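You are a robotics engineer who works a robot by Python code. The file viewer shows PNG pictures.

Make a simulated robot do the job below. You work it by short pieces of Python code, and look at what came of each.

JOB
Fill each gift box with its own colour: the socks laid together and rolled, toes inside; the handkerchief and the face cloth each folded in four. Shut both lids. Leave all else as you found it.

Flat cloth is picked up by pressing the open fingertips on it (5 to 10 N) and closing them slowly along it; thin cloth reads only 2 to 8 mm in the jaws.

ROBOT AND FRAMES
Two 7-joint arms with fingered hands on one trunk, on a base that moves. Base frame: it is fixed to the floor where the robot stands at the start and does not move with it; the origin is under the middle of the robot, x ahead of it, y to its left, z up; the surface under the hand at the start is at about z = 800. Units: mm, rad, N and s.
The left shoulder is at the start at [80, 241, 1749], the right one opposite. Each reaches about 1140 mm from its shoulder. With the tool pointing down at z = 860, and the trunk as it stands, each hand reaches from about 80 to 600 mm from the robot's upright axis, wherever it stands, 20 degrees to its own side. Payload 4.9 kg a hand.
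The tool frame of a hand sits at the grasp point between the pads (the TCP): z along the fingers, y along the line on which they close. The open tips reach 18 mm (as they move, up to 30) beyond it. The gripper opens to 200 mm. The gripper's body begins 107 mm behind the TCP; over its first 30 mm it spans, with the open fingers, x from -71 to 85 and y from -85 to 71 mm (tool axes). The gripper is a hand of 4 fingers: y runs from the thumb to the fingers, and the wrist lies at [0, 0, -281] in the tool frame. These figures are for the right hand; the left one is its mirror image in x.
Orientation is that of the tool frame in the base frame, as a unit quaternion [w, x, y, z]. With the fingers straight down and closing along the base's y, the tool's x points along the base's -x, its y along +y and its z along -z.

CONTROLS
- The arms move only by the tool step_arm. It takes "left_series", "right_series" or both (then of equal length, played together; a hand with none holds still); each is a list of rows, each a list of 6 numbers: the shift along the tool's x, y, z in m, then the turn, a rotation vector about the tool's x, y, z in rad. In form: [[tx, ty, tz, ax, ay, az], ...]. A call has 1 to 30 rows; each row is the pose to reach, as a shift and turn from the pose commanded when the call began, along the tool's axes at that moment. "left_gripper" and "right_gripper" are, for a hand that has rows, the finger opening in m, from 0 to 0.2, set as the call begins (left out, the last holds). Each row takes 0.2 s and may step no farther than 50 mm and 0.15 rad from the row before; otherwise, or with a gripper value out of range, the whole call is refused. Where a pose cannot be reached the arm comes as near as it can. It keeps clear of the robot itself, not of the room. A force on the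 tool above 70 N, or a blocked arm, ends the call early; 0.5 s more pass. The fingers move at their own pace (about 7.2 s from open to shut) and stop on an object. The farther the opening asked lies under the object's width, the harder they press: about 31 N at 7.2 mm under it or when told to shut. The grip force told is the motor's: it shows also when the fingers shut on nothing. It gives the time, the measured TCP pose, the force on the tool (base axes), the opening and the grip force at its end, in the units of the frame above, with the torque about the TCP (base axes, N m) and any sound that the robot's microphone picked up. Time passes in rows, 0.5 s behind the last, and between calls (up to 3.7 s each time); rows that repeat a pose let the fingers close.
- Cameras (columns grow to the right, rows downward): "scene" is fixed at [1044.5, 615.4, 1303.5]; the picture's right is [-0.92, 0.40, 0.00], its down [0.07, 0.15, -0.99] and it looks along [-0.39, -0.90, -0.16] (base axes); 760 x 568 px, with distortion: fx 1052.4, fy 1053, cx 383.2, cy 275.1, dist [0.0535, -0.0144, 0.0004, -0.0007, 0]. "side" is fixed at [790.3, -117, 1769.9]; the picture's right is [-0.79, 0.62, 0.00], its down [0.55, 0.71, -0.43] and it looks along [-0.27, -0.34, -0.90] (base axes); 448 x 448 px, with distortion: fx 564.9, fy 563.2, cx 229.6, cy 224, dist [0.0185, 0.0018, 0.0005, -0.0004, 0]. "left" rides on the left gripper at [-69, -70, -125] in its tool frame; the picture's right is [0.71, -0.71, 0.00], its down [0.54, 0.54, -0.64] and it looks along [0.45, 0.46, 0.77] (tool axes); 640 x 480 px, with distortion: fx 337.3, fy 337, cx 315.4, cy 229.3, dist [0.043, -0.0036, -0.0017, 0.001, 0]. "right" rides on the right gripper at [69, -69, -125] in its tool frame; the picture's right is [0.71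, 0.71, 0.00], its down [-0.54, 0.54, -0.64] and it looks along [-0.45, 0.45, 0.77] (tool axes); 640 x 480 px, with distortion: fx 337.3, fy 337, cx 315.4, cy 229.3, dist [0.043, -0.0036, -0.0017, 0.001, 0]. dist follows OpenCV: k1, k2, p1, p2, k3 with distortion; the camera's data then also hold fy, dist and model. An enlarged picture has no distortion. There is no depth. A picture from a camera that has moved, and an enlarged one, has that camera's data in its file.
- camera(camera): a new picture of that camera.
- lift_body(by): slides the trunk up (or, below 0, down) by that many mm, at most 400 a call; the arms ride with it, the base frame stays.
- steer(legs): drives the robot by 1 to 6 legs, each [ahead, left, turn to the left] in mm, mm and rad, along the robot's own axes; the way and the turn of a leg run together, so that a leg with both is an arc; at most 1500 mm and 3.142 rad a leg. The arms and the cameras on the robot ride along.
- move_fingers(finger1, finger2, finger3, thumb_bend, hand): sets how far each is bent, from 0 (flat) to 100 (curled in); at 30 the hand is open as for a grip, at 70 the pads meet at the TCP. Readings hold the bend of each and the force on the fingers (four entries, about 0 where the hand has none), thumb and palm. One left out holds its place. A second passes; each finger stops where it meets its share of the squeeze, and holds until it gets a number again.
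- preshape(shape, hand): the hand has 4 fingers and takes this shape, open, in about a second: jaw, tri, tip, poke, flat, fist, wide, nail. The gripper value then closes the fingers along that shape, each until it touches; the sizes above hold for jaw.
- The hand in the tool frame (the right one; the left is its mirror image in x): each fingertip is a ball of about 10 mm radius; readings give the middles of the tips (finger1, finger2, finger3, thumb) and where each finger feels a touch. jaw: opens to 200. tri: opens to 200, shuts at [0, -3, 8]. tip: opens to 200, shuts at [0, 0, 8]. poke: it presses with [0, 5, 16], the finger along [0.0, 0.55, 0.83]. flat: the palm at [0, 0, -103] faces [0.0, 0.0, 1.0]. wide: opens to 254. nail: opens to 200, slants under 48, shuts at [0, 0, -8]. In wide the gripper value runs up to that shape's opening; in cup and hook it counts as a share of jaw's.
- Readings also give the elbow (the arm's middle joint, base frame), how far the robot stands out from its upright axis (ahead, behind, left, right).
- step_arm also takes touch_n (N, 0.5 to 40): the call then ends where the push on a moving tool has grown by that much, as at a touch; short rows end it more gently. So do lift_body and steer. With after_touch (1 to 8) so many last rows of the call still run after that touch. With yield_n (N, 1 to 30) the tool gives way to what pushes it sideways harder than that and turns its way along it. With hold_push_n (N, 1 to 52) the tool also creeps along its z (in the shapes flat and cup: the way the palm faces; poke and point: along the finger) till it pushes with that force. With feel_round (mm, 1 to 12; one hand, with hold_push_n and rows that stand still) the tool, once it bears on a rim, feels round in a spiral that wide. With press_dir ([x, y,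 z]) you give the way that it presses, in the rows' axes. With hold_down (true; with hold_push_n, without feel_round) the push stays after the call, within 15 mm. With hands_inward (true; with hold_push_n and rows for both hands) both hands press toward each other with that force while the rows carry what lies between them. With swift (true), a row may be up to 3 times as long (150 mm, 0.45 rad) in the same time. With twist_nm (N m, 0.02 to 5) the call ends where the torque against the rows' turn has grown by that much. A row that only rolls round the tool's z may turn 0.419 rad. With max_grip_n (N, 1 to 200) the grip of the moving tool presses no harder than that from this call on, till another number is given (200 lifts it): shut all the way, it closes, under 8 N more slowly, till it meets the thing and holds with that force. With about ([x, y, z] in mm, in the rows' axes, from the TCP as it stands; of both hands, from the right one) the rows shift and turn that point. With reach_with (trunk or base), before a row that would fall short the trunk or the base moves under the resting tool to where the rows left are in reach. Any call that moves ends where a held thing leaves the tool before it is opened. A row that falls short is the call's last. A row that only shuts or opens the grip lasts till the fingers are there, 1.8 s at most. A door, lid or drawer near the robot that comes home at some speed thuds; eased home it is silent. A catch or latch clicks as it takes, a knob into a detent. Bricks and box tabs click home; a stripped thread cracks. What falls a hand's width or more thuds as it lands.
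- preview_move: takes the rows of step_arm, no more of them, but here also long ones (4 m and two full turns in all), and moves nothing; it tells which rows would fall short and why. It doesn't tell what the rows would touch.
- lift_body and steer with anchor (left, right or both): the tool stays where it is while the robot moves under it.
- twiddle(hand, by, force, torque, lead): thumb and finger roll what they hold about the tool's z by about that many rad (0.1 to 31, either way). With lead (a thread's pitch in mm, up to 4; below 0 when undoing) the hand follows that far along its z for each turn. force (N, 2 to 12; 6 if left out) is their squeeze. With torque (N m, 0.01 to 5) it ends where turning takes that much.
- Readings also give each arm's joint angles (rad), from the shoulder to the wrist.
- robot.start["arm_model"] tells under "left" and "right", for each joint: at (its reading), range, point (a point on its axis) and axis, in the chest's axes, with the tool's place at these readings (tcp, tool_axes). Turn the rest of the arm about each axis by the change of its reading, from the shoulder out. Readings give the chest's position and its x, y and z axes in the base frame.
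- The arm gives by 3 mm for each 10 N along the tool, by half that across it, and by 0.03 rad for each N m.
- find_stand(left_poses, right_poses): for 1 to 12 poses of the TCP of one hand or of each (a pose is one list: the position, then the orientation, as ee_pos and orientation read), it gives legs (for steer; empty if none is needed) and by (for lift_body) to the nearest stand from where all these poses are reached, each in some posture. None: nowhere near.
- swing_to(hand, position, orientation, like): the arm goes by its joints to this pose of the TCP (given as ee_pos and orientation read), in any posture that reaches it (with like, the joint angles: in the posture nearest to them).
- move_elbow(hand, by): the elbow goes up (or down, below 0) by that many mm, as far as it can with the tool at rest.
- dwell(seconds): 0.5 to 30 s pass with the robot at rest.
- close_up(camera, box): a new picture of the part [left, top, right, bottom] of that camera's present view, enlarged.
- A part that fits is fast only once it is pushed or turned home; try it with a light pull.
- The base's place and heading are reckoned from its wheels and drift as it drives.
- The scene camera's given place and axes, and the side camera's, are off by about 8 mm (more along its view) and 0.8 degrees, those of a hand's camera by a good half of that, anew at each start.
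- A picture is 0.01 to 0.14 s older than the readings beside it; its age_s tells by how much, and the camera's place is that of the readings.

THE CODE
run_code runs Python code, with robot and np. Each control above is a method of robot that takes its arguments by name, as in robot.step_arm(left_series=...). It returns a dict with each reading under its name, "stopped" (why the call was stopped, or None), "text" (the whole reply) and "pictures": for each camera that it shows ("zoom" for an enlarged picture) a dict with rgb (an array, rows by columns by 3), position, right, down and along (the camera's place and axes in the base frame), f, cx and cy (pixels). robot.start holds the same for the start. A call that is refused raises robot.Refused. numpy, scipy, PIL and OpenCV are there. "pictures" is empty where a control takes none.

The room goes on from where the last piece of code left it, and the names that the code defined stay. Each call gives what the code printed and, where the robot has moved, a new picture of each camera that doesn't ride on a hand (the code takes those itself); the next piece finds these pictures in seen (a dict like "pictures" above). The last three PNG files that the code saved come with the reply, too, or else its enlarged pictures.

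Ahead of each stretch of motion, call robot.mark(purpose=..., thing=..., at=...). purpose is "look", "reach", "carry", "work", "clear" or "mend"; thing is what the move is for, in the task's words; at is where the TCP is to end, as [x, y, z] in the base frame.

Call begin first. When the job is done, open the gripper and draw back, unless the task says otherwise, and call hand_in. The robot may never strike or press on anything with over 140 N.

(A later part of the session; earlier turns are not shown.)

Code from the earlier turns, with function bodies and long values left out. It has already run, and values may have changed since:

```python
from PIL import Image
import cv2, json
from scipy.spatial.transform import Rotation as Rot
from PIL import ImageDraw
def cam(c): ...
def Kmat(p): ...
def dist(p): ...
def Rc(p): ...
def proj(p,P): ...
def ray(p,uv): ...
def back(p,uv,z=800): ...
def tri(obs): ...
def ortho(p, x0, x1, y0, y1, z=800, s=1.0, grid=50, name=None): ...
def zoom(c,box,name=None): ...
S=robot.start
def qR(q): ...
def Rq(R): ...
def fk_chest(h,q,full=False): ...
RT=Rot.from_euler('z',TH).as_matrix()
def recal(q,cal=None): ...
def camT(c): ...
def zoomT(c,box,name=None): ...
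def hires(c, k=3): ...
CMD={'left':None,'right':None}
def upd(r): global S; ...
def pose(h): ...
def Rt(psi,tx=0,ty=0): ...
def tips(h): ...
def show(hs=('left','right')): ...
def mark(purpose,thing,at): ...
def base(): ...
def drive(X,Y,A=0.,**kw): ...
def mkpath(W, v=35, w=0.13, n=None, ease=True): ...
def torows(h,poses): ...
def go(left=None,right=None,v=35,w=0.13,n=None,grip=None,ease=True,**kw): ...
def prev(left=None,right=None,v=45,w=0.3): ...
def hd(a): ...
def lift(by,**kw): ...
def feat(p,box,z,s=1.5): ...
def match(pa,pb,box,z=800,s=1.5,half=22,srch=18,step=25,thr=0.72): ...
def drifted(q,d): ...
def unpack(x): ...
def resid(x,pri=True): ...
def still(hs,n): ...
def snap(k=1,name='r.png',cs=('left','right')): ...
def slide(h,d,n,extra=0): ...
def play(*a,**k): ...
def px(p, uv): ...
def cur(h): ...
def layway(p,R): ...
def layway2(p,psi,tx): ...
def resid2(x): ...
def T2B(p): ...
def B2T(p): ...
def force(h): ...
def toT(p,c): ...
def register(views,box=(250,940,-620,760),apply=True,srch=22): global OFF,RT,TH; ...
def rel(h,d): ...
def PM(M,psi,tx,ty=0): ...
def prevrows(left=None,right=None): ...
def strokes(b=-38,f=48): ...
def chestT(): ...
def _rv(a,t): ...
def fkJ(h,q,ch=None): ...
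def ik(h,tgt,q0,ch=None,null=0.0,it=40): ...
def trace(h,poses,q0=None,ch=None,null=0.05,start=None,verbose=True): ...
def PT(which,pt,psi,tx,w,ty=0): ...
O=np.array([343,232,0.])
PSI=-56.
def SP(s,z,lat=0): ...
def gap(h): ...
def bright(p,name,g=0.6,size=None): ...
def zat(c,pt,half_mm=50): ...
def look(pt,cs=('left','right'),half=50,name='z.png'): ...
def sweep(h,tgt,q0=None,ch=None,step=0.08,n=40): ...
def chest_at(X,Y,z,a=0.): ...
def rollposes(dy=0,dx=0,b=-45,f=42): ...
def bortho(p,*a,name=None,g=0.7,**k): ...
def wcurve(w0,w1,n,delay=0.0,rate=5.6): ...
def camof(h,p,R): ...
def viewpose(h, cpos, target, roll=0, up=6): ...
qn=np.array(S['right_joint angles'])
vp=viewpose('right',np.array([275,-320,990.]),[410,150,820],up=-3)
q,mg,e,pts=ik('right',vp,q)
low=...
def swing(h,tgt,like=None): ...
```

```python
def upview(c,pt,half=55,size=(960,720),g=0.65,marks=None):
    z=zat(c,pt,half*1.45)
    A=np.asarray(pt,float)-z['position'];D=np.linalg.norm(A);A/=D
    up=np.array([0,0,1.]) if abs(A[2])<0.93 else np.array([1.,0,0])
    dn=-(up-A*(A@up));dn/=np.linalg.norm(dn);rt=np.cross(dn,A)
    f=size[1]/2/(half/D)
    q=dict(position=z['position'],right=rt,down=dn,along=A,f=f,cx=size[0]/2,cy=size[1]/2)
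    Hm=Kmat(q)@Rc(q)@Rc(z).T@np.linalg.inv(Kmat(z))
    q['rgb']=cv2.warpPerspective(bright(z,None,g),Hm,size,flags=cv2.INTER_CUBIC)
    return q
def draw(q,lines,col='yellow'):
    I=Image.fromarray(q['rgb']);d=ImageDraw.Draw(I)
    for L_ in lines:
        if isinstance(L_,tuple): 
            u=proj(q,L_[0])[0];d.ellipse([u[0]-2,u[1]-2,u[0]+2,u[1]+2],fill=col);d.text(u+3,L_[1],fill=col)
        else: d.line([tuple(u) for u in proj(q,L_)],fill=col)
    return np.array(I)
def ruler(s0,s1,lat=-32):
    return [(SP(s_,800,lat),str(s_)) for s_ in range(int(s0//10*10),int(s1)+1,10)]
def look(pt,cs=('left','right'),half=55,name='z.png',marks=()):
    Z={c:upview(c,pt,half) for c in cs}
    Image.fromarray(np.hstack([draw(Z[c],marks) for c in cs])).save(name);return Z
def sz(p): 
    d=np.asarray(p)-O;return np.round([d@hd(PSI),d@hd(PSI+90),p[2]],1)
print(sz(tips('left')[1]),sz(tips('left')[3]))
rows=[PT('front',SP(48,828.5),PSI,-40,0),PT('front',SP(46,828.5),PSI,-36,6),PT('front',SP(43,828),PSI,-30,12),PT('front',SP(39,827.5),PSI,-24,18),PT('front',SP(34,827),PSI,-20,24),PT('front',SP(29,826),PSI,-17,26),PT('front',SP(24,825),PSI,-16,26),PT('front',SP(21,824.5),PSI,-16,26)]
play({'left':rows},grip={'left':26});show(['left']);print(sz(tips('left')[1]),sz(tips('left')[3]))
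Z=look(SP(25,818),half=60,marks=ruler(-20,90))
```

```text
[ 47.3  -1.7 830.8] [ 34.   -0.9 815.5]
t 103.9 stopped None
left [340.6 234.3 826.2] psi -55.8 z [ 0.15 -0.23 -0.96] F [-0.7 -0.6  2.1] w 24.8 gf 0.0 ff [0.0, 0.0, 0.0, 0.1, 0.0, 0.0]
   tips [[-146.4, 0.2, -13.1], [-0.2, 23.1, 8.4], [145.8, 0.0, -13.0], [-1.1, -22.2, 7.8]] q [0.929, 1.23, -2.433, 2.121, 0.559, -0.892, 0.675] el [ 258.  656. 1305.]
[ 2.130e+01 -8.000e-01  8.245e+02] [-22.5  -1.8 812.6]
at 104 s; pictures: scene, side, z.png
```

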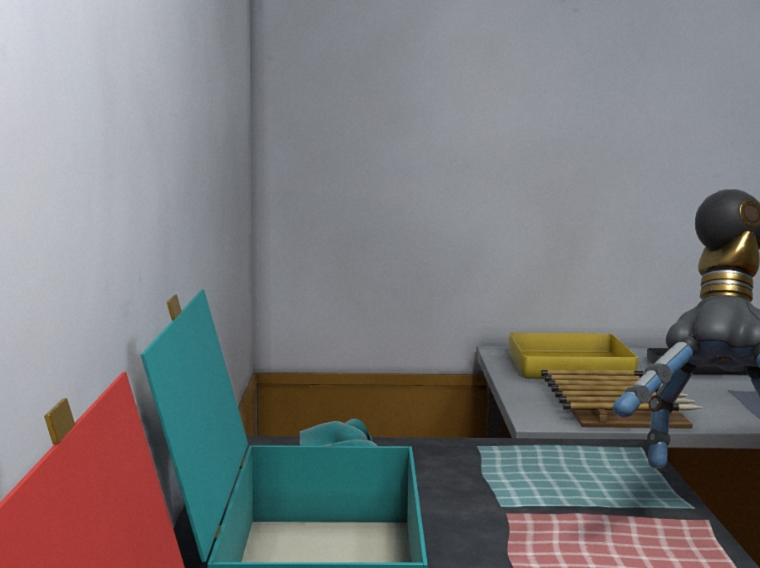

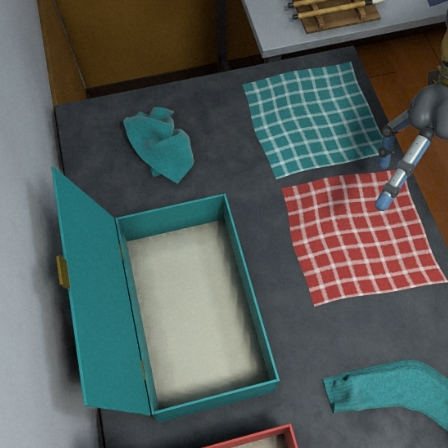

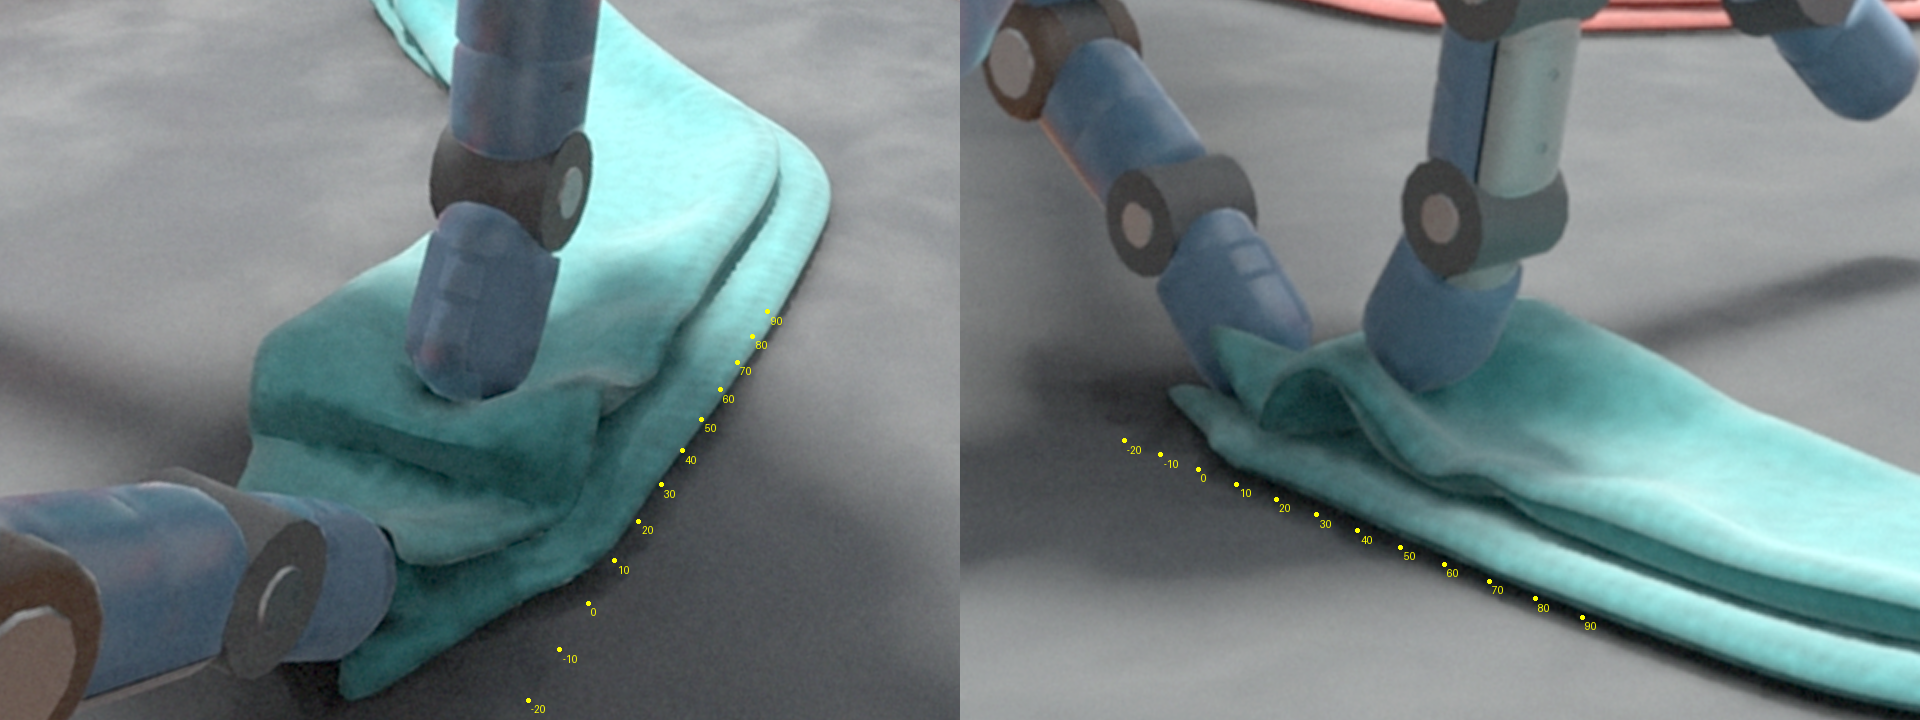

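```python
Lw=[PT('mid',SP(2,842),PSI,-10,30),PT('mid',SP(34,845),PSI,-2,48),PT('mid',SP(36,836),PSI,-1,48)]
mark('mend','teal socks',SP(36,819))
go(Lw,v=9,grip={'left':48});show(['left'])
Z=look(SP(25,812),half=65,marks=ruler(-30,90))
bortho(camT('left'),290,480,60,290,z=805,s=4,grid=10,name='o.png')
```

```text
t 106.9 stopped None
left [362.8 202.2 844.7] psi -55.9 z [ 0.01 -0.01 -1.  ] F [ 0.7 -0.4  1.6] w 47.9 gf 0.1 ff [0.1, 0.0, 0.0, 0.0, 0.0, 0.0]
   tips [[-146.4, 0.2, -13.1], [-0.4, 33.4, 8.2], [145.8, 0.0, -13.0], [-0.1, -34.1, 7.7]] q [0.644, 1.272, -2.274, 2.021, 0.922, -1.119, 0.661] el [ 346.  570. 1325.]
at 107 s; pictures: scene, side, z.png, o.png
```

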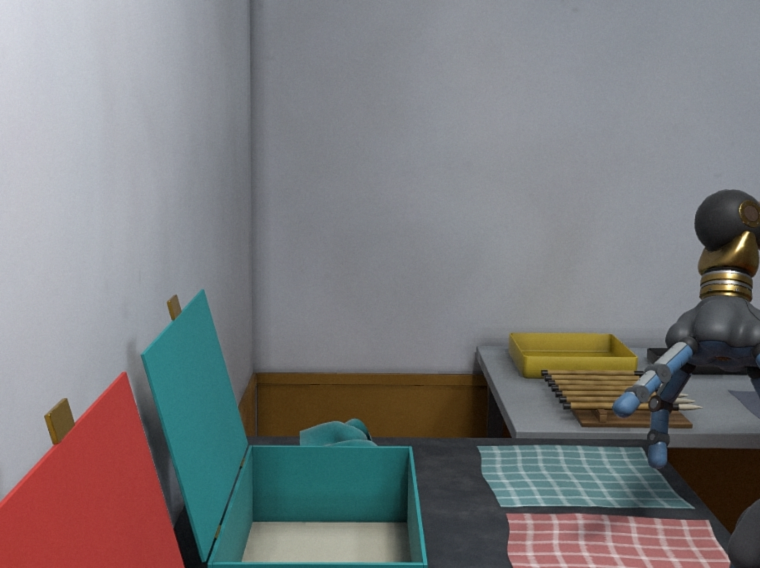

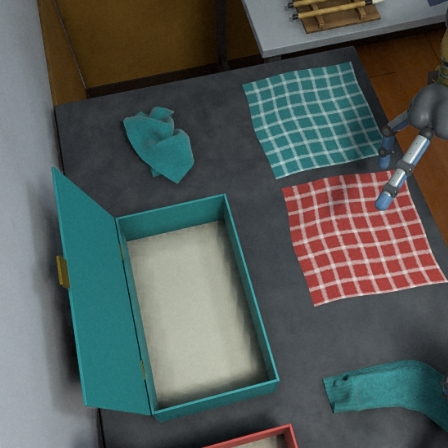

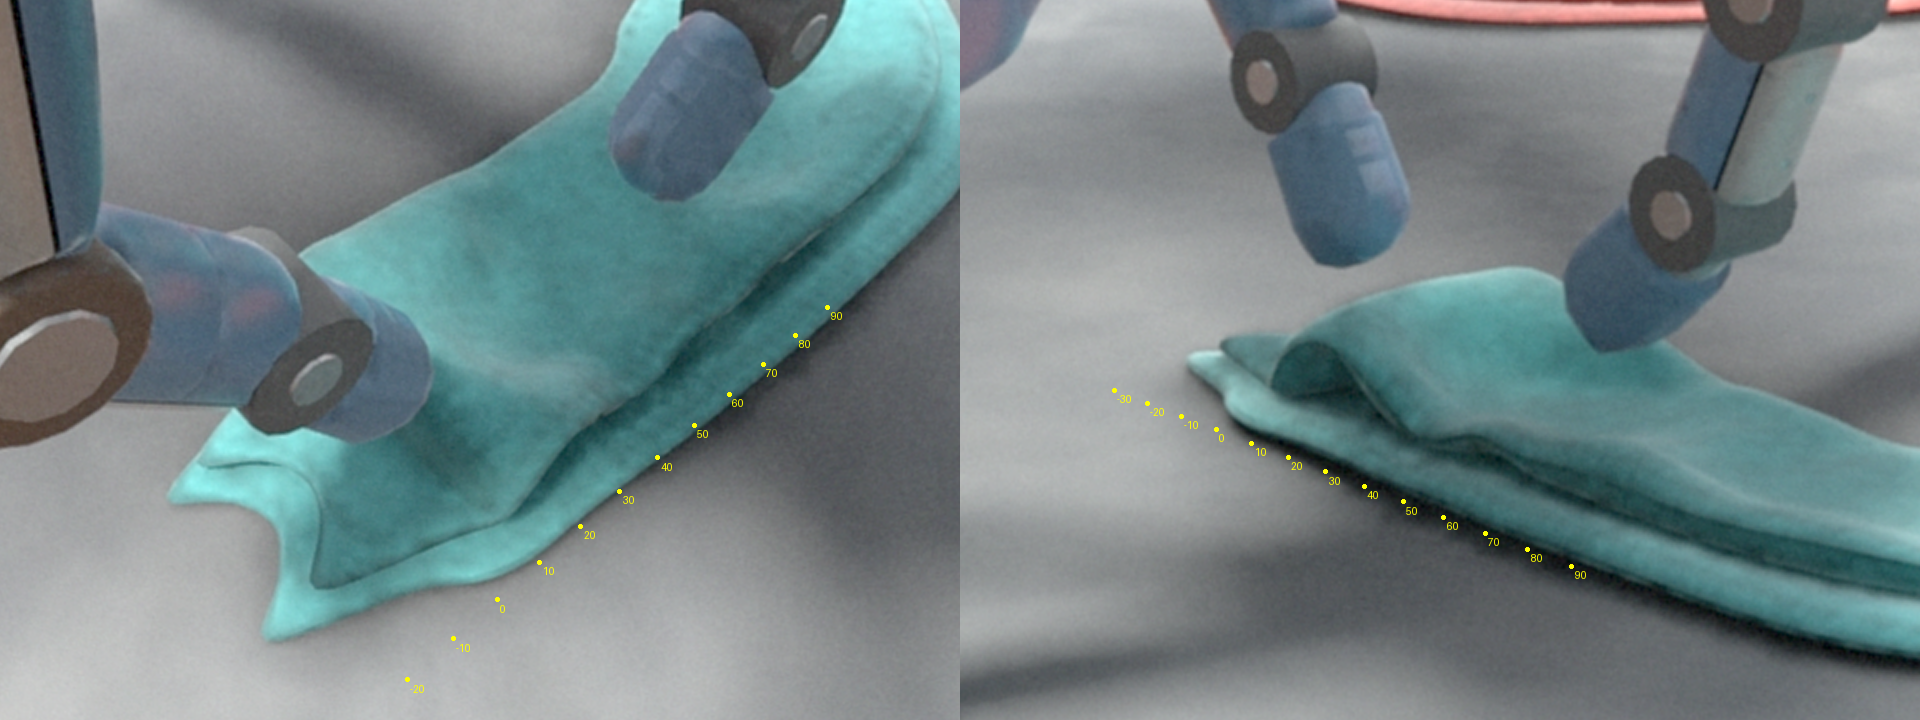

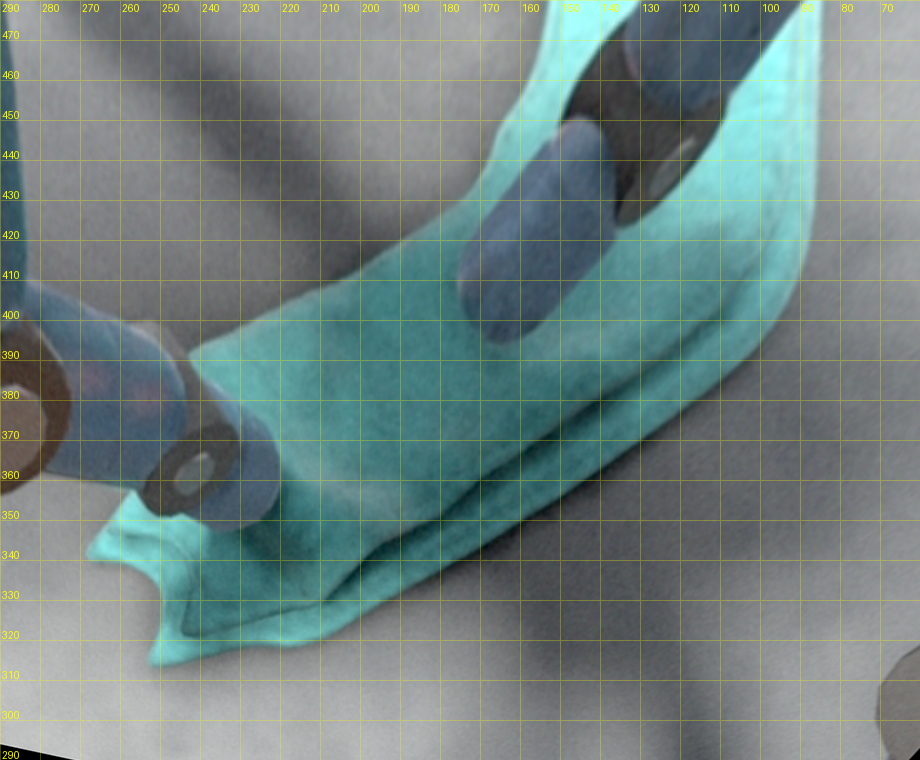

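```python
go([PT('mid',SP(28,826),PSI,0,48),PT('mid',SP(27,810.2),PSI,0,48)],v=6);show(['left']);print(sz(tips('left')[1]),sz(tips('left')[3]))
d=hd(PSI)*20
play({'left':slide('left',d,8,3)},grip={'left':0},hold_push_n=8);show(['left']);print(gap('left'))
mark('carry','teal socks',[450,120,845])
if gap('left')>15.5:
    go([PT('mid',SP(49,840),PSI,0,0),PT('mid',SP(62,885),PSI,0,0)],v=14);show(['left'])
Z=look(SP(58,860),half=70)
```

```text
!! off left 3.2
t 108.8 stopped None
left [357.8 209.7 821.4] psi -55.9 z [ 0.  0. -1.] F [ 1.5 -1.2  9.8] w 48.6 gf 0.0 ff [0.0, 0.0, 0.0, 0.0, 0.0, 0.0]
   tips [[-146.4, 0.2, -13.1], [-0.4, 33.4, 8.2], [145.8, 0.0, -13.0], [0.3, -32.8, 8.1]] q [0.649, 1.243, -2.304, 1.981, 0.906, -1.101, 0.644] el [ 340.  568. 1312.]
[ 6.010e+01 -6.000e-01  8.132e+02] [-6.100e+00  1.000e-01  8.133e+02]
t 111.5 stopped None
left [368.7 193.4 822.3] psi -55.9 z [ 0.  0. -1.] F [ 0.4 -0.5  7.8] w 0.0 gf 30.8 ff [0.1, 0.1, 0.0, 0.0, 0.0, 0.0]
   tips [[-130.0, -0.3, -1.3], [0.1, 12.4, 8.5], [130.3, -0.4, -1.0], [0.0, -10.1, 9.4]] q [0.613, 1.232, -2.271, 1.948, 0.932, -1.112, 0.635] el [ 347.  554. 1309.]
22.5
t 113.3 stopped None
left [378.  180.7 893.5] psi -55.9 z [ 0.  0. -1.] F [ 0.7 -0.4 -1.6] w 0.0 gf 30.9 ff [0.1, 0.1, 0.1, 0.0, 0.0, 0.1]
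   tips [[-115.9, -0.3, 6.5], [0.1, 12.4, 8.5], [115.0, 0.3, 6.8], [0.0, -10.1, 9.4]] q [0.606, 1.318, -2.175, 2.054, 1.028, -1.192, 0.654] el [ 362.  558. 1348.]
at 113 s; pictures: scene, side, z.png
```

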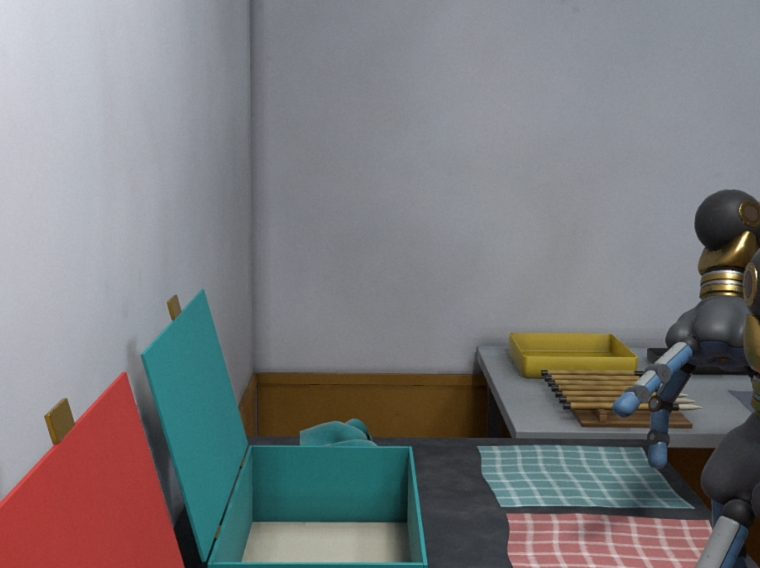

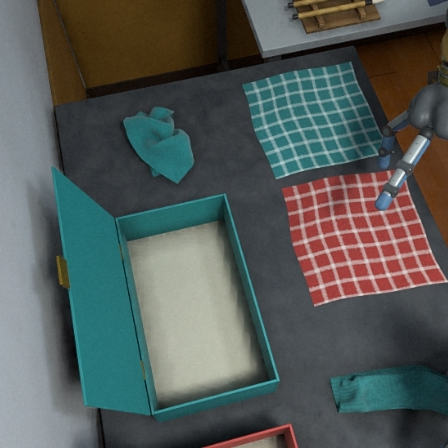

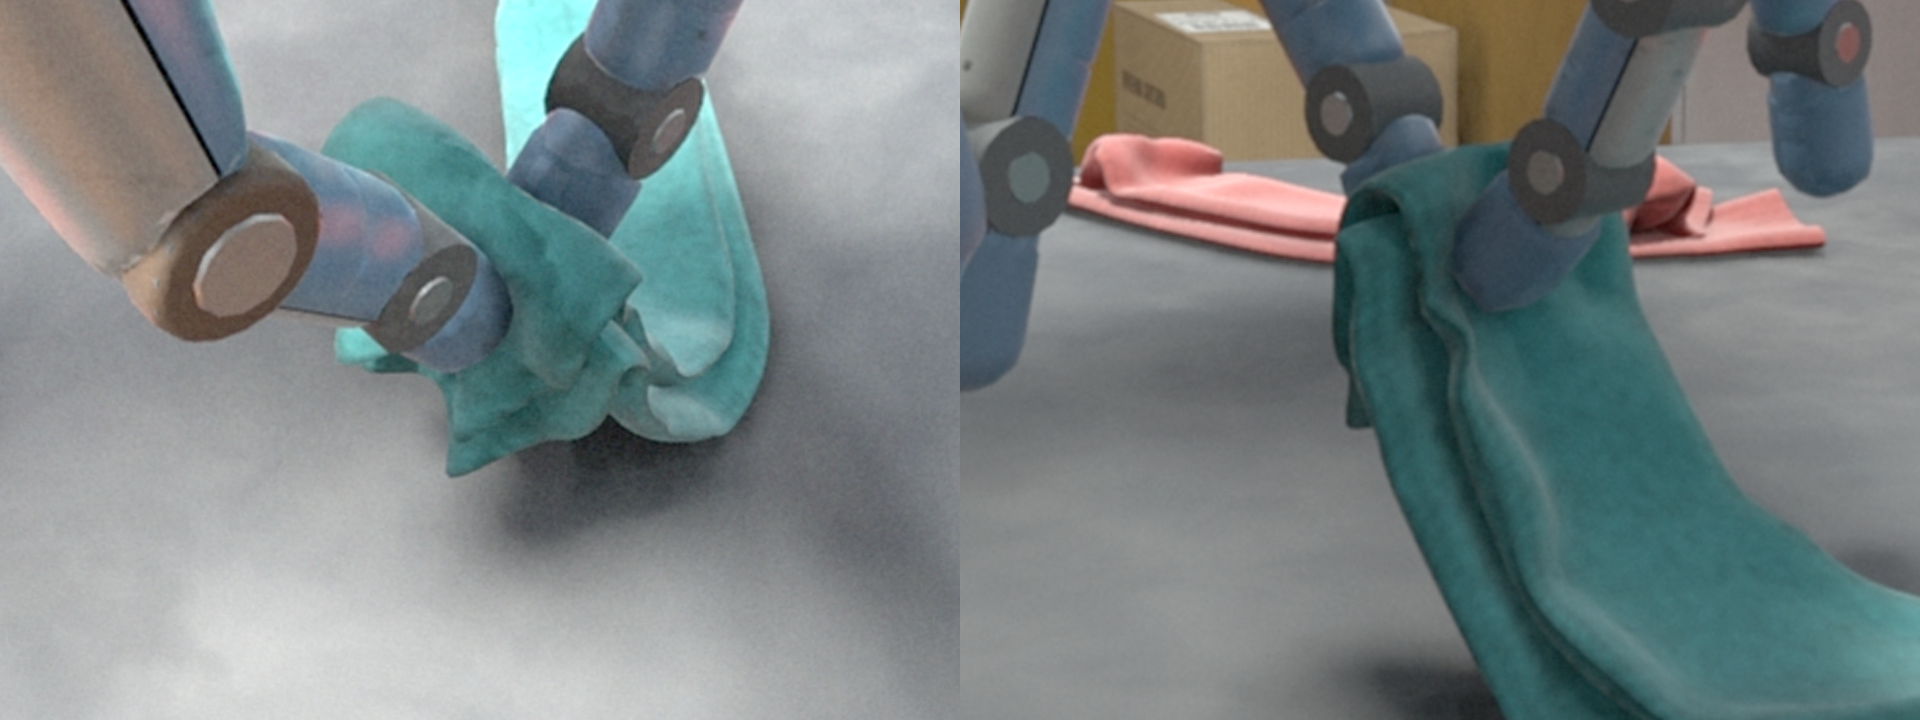

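```python
Lw=[PT('mid',[430,180,975],-62,0,0),PT('mid',[462,240,1065],-72,0,0),PT('mid',[462,365,1088],-82,0,0)]
r=prev(Lw,w=0.1,v=30)
if 'every row' in r['text']:
    go(Lw,v=22);show(['left'])
    Z=look([462,365,950],half=170,cs=('left','right'))
```

```text
every row is in reach
left fingertips at the last pose, as now bent (base frame): [[460.0, 181.0, 1089.0], [569.0, 138.0, 1088.0], [683.0, 118.0, 1090.0], [575.0, 159.0, 1087.0]]
t 117.4 stopped None
left [ 462.2  364.8 1096.5] psi -81.9 z [-0.    0.01 -1.  ] F [-1.4 -0.1  1.7] w 0.0 gf 31.3 ff [0.0, 0.0, 0.1, 0.1, 0.0, 0.1]
   tips [[-115.9, -0.3, 6.5], [0.8, 11.0, 7.6], [115.0, 0.3, 6.8], [0.0, -10.1, 9.4]] q [1.004, 1.702, -1.916, 2.161, 1.484, -1.215, -0.281] el [ 262.  697. 1527.]
at 118 s; pictures: scene, side, z.png
```

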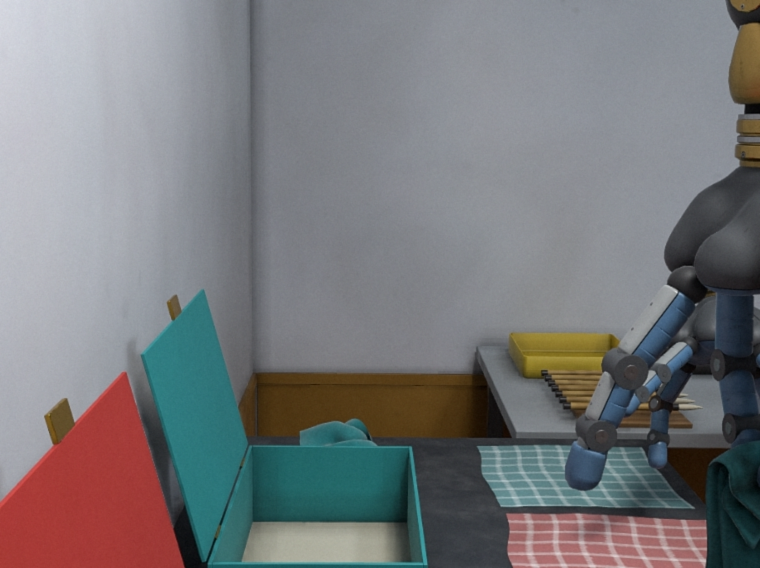

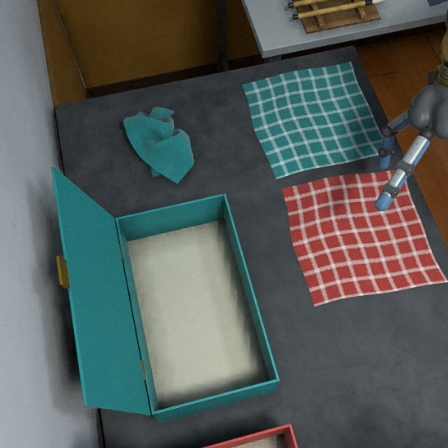

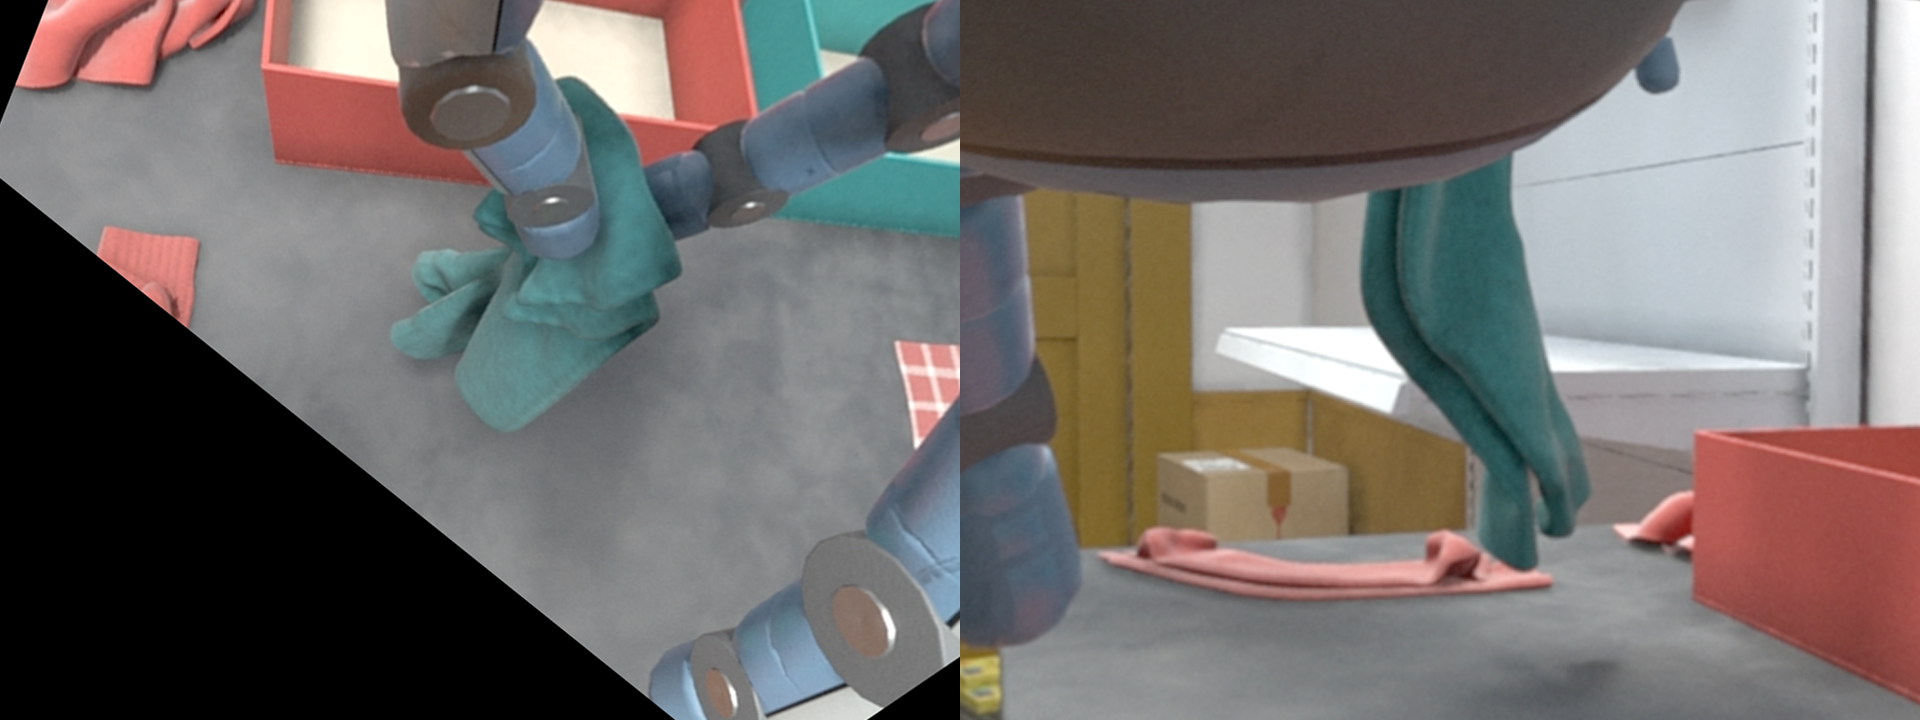

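```python
print(tri([(Z['left'],[398,338]),(Z['right'],[562,566])]))
print(tri([(Z['left'],[420,270]),(Z['right'],[598,535])]))
print(tri([(Z['left'],[500,428]),(Z['right'],[402,280])]))
bright(camT('left'),'a.png',size=(1280,960))
```

```text
(array([509.1, 393.3, 842.8]), array([3.7, 3.7]))
(array([536.7, 386.2, 862.9]), array([7.7, 7.7]))
(array([423.8, 365.3, 987.6]), array([0.7, 0.7]))
at 118 s; pictures: a.png
```

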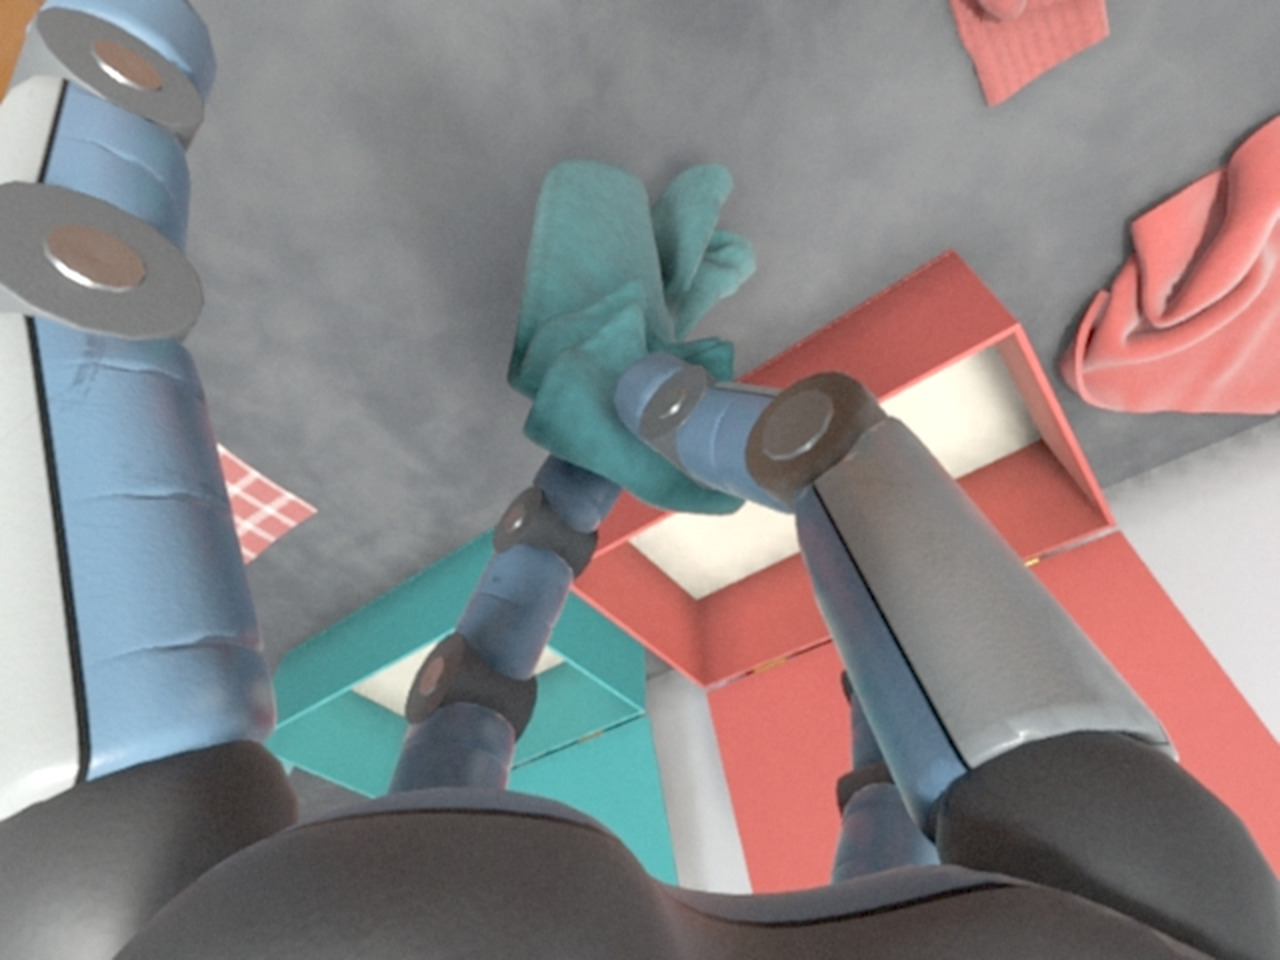

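```python
Lw=[PT('mid',[464,350,1048],-80,0,0),PT('mid',[474,275,985],-78,4,0),PT('mid',[480,195,915],-77,8,0),PT('mid',[480,125,858],-76,10,0)]
r=prev(Lw,w=0.1,v=30)
if 'every row' in r['text']:
    go(Lw,v=18);show(['left'])
    P=snap(2);Z=look([478,160,830],half=80,cs=('left','right'))
    a=bortho(P['left'],330,640,60,450,z=808,s=2.4,grid=25);b=bortho(P['right'],330,640,60,450,z=808,s=2.4,grid=25)
    Image.fromarray(np.hstack([a,b])).save('o.png')
```

```text
every row is in reach
left fingertips at the last pose, as now bent (base frame): [[378.0, -58.0, 859.0], [491.0, -88.0, 856.0], [605.0, -97.0, 860.0], [494.0, -68.0, 859.0]]
t 123.0 stopped None
left [480.6 123.4 866.1] psi -76.1 z [-0.04  0.17 -0.98] F [-0.5  1.1  0.3] w 0.0 gf 31.0 ff [0.0, 0.0, 0.0, 0.1, 0.1, 0.0]
   tips [[-115.9, -0.3, 6.5], [0.8, 11.0, 7.6], [115.0, 0.3, 6.8], [0.0, -10.1, 9.4]] q [0.295, 1.297, -2.073, 1.602, 1.267, -1.272, 0.119] el [ 408.  432. 1344.]
at 123 s; pictures: scene, side, r.png, z.png, o.png
```

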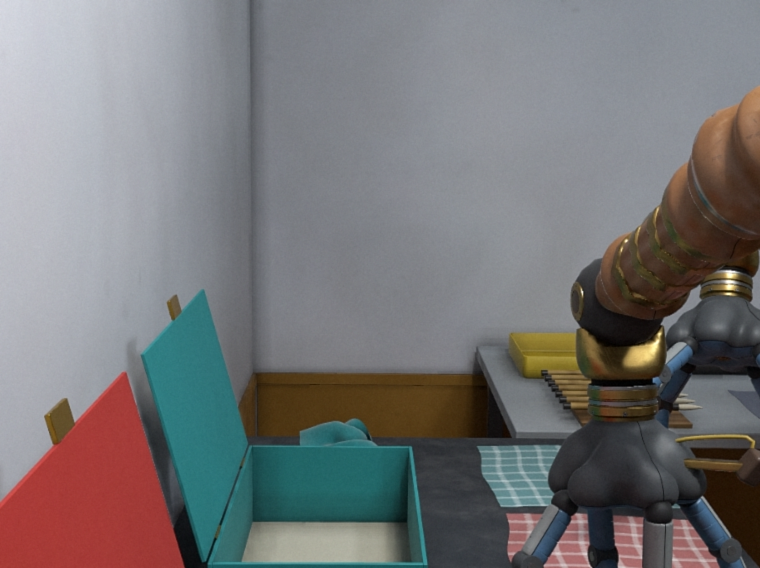

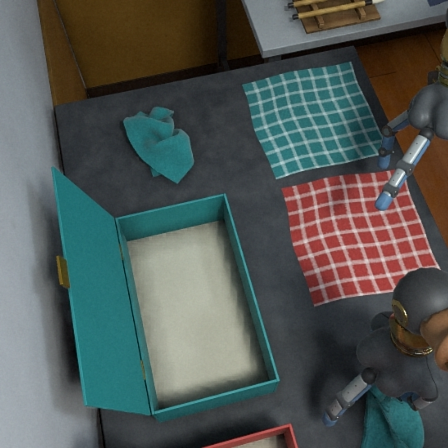

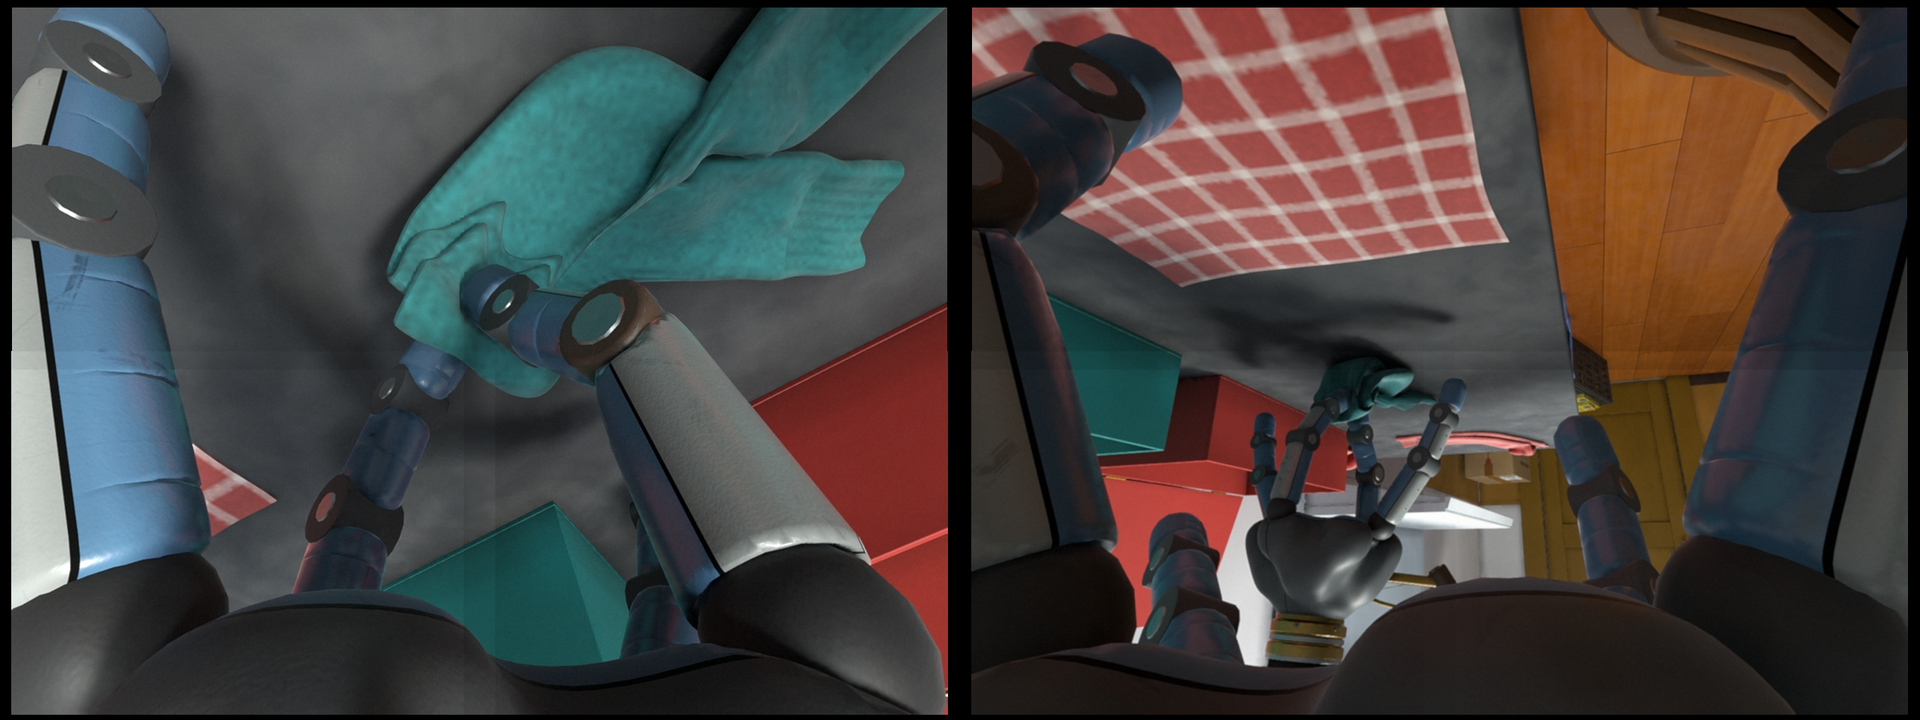

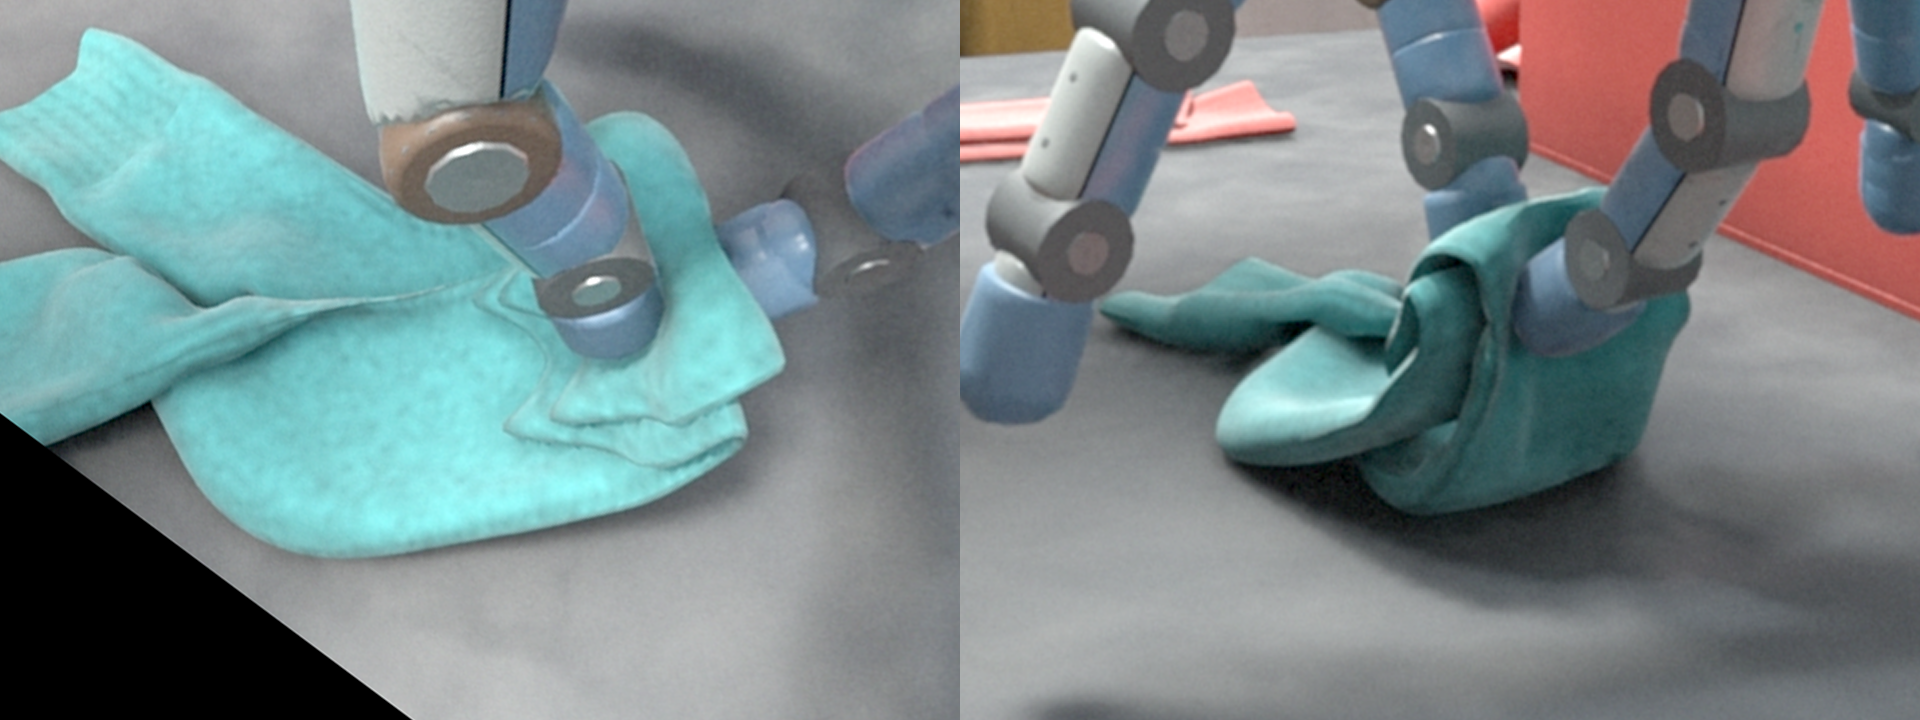

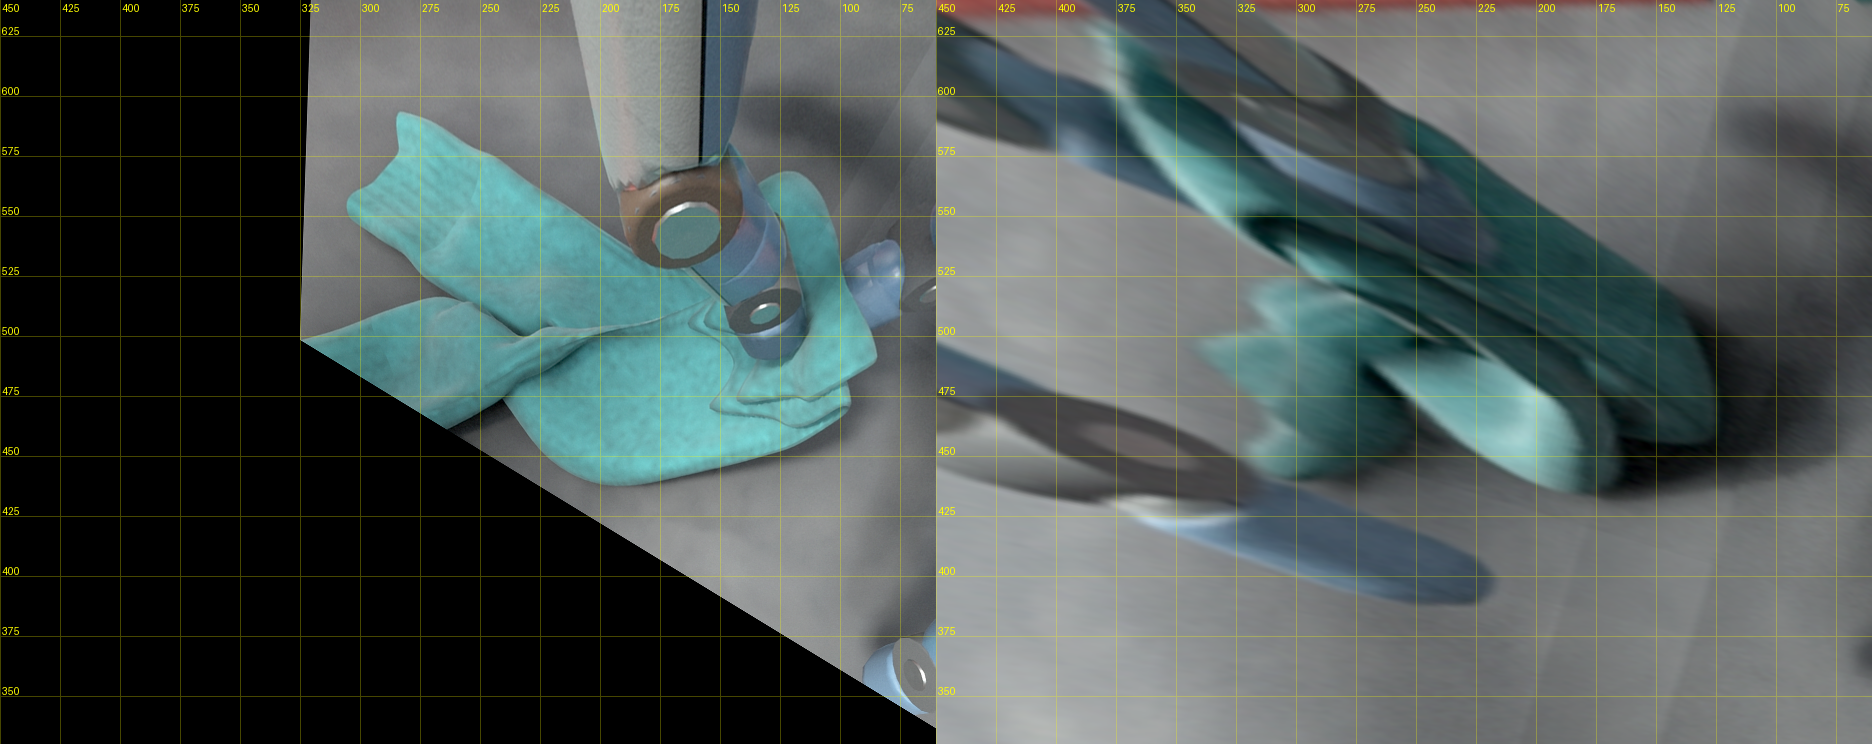

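```python
Lw=[PT('mid',[472,190,935],-82,4,0),PT('mid',[450,280,1020],-95,0,0),PT('mid',[415,345,1075],-108,0,0)]
r=prev(Lw,w=0.1,v=30)
mark('mend','teal socks',[415,345,1083])
if 'every row' in r['text']:
    go(Lw,v=22);show(['left'])
    Z=look([440,350,930],half=150,cs=('left','right'))
    bright(hires('left',2),'a.png')
```

```text
every row is in reach
left fingertips at the last pose, as now bent (base frame): [[435.0, 227.0, 1076.0], [515.0, 141.0, 1075.0], [607.0, 73.0, 1077.0], [528.0, 157.0, 1074.0]]
t 126.9 stopped None
left [ 415.2  345.3 1083.2] psi -108.2 z [ 0. -0. -1.] F [ 0.1 -0.1 -0.9] w 0.0 gf 31.2 ff [0.0, 0.1, 0.1, 0.0, 0.0, 0.0]
   tips [[-115.9, -0.3, 6.5], [3.4, 10.9, 8.1], [115.0, 0.3, 6.8], [0.0, -9.0, 8.7]] q [0.99, 1.738, -1.99, 2.281, 1.415, -1.141, -0.6] el [ 266.  693. 1541.]
at 128 s; pictures: scene, side, z.png, a.png
```

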